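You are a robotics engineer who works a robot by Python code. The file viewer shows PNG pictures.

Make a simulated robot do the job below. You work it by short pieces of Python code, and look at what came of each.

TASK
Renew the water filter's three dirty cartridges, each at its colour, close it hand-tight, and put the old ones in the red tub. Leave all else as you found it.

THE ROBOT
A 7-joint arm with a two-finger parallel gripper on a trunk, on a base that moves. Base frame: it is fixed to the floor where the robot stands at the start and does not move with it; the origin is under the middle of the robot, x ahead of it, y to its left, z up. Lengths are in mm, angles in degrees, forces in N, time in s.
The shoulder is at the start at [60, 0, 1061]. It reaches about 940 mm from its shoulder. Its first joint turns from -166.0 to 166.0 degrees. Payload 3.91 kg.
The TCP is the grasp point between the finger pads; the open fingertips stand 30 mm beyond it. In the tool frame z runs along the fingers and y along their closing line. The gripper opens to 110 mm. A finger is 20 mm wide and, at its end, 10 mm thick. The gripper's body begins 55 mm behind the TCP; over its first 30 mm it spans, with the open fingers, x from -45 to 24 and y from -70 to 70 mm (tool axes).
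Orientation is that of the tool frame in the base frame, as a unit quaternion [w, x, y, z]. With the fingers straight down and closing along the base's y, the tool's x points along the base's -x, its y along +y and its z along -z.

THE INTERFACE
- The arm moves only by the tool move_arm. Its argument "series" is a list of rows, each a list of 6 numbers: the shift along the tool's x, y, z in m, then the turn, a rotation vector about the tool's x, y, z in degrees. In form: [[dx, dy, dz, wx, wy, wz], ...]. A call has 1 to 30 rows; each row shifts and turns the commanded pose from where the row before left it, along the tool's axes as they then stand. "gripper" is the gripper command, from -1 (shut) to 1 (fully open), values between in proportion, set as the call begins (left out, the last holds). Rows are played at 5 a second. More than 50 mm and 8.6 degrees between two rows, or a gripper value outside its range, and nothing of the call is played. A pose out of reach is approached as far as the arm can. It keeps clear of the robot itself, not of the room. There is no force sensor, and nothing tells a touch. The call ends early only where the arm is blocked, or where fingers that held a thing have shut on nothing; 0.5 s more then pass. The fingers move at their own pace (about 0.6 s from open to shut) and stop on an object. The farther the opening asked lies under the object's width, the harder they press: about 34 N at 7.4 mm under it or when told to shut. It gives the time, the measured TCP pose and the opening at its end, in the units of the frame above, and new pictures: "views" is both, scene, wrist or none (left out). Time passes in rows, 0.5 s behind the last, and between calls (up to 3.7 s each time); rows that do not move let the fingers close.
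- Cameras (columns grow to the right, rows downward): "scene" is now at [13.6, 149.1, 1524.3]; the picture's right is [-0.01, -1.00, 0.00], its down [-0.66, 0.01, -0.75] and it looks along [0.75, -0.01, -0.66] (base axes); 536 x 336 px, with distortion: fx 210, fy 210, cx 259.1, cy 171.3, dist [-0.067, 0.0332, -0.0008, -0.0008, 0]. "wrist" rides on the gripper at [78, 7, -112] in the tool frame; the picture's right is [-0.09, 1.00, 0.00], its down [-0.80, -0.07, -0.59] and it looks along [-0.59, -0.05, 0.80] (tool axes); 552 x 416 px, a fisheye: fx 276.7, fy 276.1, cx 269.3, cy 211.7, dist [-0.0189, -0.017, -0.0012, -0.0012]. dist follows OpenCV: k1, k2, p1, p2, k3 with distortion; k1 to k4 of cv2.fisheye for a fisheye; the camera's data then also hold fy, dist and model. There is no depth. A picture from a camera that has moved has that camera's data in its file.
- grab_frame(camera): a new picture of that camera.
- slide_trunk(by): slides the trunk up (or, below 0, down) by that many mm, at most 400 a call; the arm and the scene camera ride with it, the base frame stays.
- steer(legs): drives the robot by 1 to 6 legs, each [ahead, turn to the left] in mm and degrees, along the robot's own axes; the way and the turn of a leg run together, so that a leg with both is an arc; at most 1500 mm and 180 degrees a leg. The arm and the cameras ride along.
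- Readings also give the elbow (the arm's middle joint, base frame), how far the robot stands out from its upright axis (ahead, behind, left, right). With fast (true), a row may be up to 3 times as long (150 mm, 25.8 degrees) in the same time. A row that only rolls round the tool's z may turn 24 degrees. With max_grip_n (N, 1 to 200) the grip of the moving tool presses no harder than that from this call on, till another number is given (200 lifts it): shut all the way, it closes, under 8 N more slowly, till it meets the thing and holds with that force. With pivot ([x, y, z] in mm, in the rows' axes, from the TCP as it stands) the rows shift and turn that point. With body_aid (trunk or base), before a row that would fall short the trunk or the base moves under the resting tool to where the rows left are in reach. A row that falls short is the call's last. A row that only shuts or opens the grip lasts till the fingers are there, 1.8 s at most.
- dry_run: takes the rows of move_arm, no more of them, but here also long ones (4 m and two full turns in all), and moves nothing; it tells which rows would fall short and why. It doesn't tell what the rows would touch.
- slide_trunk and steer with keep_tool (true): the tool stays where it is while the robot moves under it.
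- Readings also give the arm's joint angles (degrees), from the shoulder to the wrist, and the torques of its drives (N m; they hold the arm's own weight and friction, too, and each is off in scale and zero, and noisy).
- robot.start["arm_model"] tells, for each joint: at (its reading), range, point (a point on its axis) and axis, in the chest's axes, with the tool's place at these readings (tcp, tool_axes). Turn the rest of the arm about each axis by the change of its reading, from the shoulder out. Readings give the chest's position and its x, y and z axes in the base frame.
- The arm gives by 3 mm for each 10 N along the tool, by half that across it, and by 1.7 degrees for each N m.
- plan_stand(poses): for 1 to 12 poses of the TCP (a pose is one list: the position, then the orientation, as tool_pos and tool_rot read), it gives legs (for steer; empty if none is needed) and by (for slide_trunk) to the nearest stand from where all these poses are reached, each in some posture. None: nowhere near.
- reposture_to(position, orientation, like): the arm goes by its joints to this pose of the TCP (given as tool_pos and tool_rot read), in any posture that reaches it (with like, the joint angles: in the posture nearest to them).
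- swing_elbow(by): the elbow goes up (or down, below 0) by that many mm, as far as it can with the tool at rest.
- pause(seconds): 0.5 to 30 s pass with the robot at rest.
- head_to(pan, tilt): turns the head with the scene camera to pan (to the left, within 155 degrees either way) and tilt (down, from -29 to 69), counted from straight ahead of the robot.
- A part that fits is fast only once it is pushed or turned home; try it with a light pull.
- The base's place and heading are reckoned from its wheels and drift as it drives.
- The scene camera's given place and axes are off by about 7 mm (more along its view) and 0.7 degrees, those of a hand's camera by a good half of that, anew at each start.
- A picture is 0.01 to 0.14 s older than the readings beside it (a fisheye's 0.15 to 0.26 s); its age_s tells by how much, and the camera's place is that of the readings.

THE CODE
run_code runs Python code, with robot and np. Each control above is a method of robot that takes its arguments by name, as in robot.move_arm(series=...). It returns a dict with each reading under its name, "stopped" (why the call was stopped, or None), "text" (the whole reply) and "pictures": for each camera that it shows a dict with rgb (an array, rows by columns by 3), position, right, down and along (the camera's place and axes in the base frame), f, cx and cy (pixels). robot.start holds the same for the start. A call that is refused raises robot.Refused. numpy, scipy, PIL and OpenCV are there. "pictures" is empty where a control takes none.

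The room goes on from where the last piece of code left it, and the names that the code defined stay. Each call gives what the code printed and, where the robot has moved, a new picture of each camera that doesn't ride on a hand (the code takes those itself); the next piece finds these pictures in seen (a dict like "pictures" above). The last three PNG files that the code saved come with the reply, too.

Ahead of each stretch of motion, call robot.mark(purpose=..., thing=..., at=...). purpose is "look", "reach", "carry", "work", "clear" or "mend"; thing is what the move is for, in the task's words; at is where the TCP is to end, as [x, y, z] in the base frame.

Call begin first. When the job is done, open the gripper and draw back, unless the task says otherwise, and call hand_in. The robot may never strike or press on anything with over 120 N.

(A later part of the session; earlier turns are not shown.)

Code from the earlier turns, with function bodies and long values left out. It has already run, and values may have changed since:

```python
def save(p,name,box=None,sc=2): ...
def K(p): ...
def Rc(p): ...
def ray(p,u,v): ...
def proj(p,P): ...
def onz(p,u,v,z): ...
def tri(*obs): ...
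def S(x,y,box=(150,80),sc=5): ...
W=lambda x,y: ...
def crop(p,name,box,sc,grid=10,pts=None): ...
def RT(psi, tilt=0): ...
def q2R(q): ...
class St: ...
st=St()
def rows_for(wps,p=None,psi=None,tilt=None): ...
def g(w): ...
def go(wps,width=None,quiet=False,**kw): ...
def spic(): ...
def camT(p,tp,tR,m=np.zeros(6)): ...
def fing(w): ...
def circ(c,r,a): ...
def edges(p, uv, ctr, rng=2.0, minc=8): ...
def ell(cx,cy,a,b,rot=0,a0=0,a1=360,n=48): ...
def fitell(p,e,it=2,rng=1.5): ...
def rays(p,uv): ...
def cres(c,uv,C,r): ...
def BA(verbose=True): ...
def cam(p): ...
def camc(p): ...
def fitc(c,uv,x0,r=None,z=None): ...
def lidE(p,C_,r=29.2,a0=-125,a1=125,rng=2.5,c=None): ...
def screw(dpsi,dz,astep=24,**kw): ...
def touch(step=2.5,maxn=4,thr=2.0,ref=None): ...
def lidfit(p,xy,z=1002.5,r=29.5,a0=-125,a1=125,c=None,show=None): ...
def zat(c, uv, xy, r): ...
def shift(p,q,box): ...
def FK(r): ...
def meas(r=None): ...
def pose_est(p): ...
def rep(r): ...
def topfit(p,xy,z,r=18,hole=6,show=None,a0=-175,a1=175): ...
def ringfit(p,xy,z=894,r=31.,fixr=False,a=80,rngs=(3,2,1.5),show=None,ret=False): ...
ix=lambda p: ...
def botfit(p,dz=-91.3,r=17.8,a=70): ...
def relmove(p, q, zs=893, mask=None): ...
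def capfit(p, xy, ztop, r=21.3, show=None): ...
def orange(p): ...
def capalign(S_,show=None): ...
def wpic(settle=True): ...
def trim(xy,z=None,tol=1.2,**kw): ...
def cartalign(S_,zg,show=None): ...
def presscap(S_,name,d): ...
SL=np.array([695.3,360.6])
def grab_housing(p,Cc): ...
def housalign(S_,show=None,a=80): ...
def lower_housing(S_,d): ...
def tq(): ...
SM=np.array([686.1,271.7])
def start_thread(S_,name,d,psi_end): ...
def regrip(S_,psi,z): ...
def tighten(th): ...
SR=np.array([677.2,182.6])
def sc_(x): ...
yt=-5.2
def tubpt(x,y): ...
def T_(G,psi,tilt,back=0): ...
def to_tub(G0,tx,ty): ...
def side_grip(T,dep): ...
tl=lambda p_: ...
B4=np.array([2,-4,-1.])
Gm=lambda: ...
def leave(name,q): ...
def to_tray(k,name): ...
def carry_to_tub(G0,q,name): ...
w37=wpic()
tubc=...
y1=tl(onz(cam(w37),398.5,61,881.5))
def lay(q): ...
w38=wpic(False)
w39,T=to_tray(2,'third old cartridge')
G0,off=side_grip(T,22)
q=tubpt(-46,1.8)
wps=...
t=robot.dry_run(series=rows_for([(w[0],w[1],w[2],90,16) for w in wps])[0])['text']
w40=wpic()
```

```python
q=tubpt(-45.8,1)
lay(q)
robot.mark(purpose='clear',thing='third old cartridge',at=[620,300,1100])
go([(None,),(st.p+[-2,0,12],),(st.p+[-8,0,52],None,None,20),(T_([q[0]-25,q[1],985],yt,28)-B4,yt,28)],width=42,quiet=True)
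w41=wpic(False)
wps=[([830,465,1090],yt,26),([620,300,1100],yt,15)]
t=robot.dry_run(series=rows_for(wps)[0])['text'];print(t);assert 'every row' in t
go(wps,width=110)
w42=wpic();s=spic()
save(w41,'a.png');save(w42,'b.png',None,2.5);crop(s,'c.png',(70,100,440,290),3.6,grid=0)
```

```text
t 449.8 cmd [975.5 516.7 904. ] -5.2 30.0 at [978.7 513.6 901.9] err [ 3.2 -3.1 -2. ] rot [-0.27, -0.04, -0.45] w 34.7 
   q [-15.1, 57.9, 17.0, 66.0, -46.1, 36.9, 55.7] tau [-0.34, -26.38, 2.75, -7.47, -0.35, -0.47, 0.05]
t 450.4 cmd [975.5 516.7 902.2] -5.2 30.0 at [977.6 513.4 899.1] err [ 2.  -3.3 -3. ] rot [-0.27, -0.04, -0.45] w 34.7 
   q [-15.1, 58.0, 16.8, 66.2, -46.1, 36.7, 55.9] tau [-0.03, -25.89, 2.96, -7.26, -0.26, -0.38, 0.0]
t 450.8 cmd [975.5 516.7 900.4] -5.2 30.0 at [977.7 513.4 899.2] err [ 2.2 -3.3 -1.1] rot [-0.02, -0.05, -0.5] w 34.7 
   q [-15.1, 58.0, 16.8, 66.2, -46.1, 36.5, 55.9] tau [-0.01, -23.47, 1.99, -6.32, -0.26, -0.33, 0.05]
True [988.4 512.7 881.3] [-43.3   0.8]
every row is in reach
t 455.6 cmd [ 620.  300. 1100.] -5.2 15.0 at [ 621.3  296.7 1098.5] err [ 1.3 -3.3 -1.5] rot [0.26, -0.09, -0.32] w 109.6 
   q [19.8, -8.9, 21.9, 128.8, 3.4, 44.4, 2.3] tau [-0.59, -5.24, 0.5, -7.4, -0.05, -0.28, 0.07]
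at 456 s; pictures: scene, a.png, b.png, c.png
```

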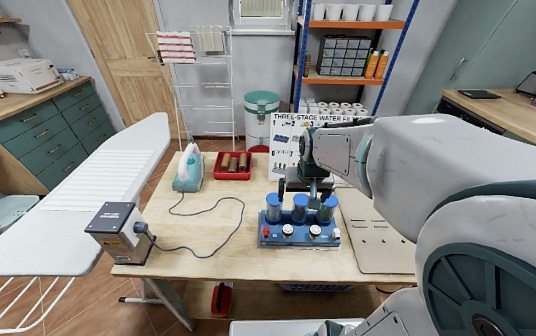

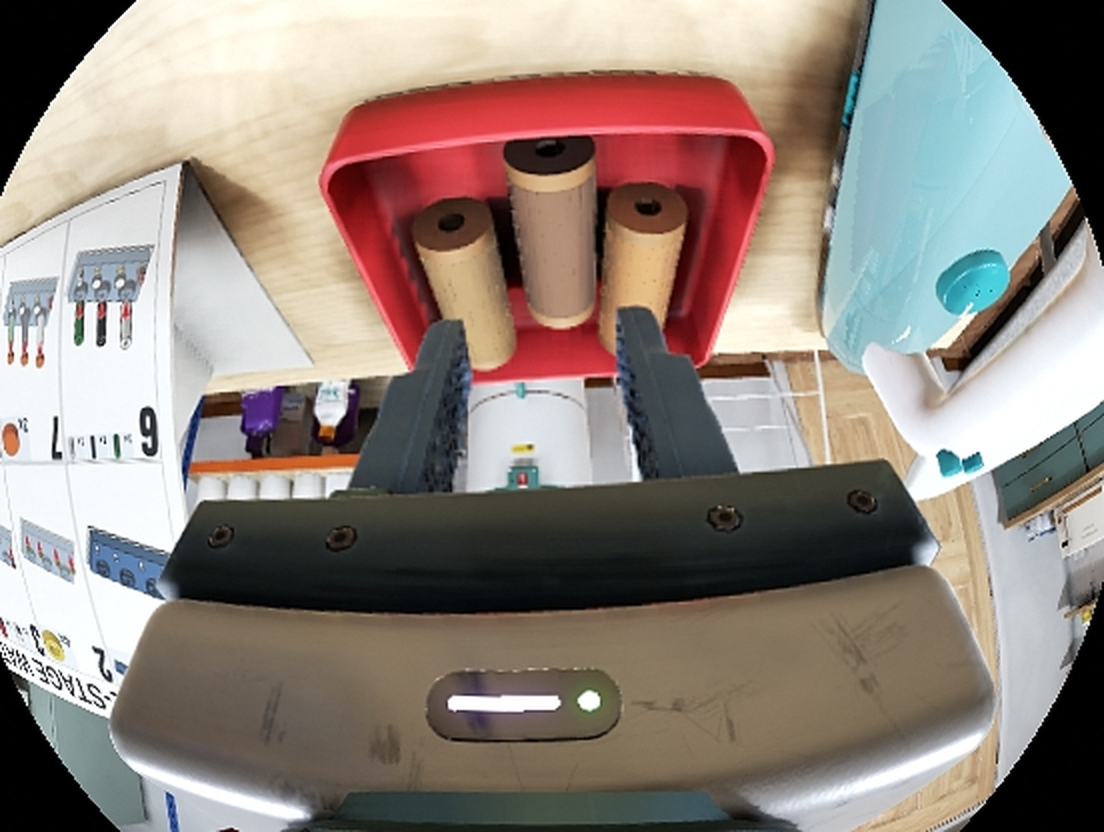

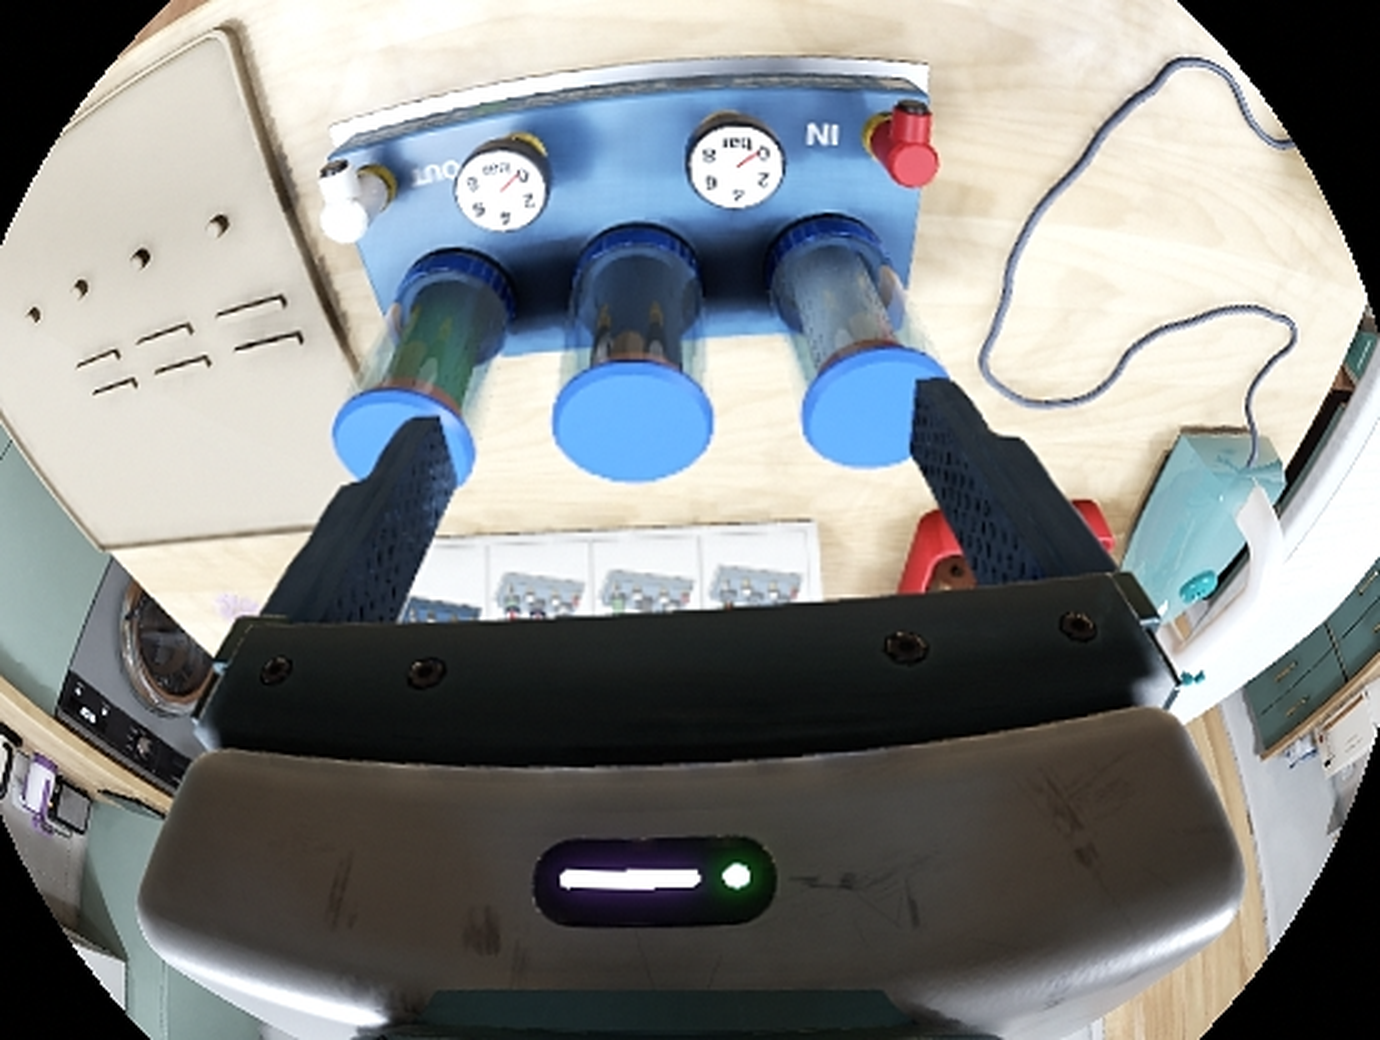

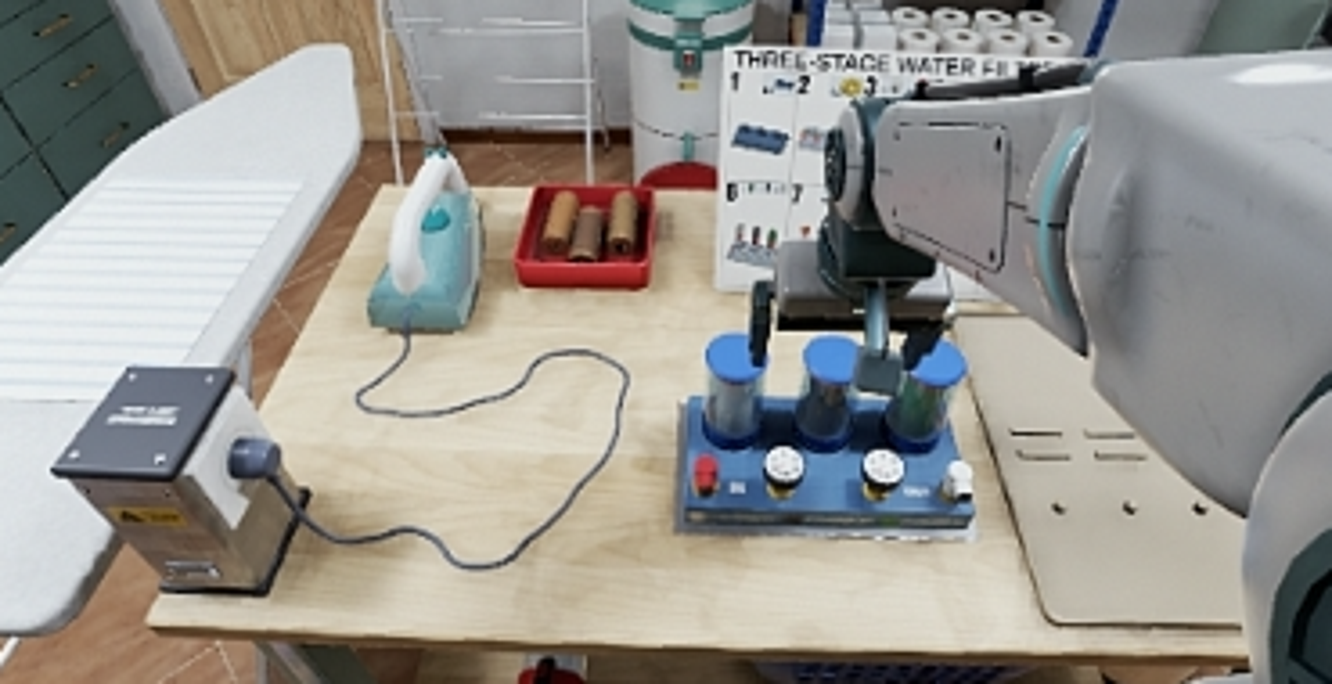

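```python
for S_ in(SL,SM,SR): lidfit(w42,S_,z=1002.5,r=29.3,a0=-70,a1=70,c=cam(w42))
robot.mark(purpose='clear',thing='water filter',at=[590,290,1190])
go([([590,290,1190],yt,8,35)])
```

```text
fixed z (array([ 695.5,  361.1, 1002.5,   29.3]), 0.7, 43) free z [ 691.6  359.9 1007.6   29.3] by readings [ 695.5  361.1 1002.5   29.3]
fixed z (array([ 686.4,  271.5, 1002.5,   29.3]), 0.64, 44) free z [ 681.6  272.7 1009.2   29.3] by readings [ 686.4  271.5 1002.5   29.3]
fixed z (array([ 677.5,  182.2, 1002.5,   29.3]), 0.62, 44) free z [ 673.   185.9 1008.9   29.3] by readings [ 677.5  182.2 1002.5   29.3]
t 457.1 cmd [ 590.  290. 1190.] -5.2 8.0 at [ 593.   288.2 1187.5] err [ 3.  -1.8 -2.5] rot [-0.1, -0.15, -0.09] w 109.6 
   q [19.8, -13.8, 18.1, 117.1, 4.7, 67.9, -1.5] tau [-0.35, -4.33, 0.42, -7.58, -0.1, -0.11, 0.07]
at 457 s; pictures: scene
```

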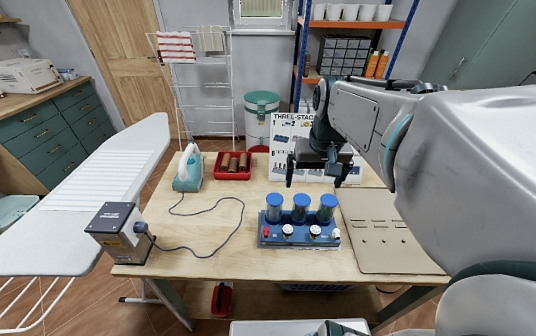

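Request:
hand_in()

```text
Handed in.
```

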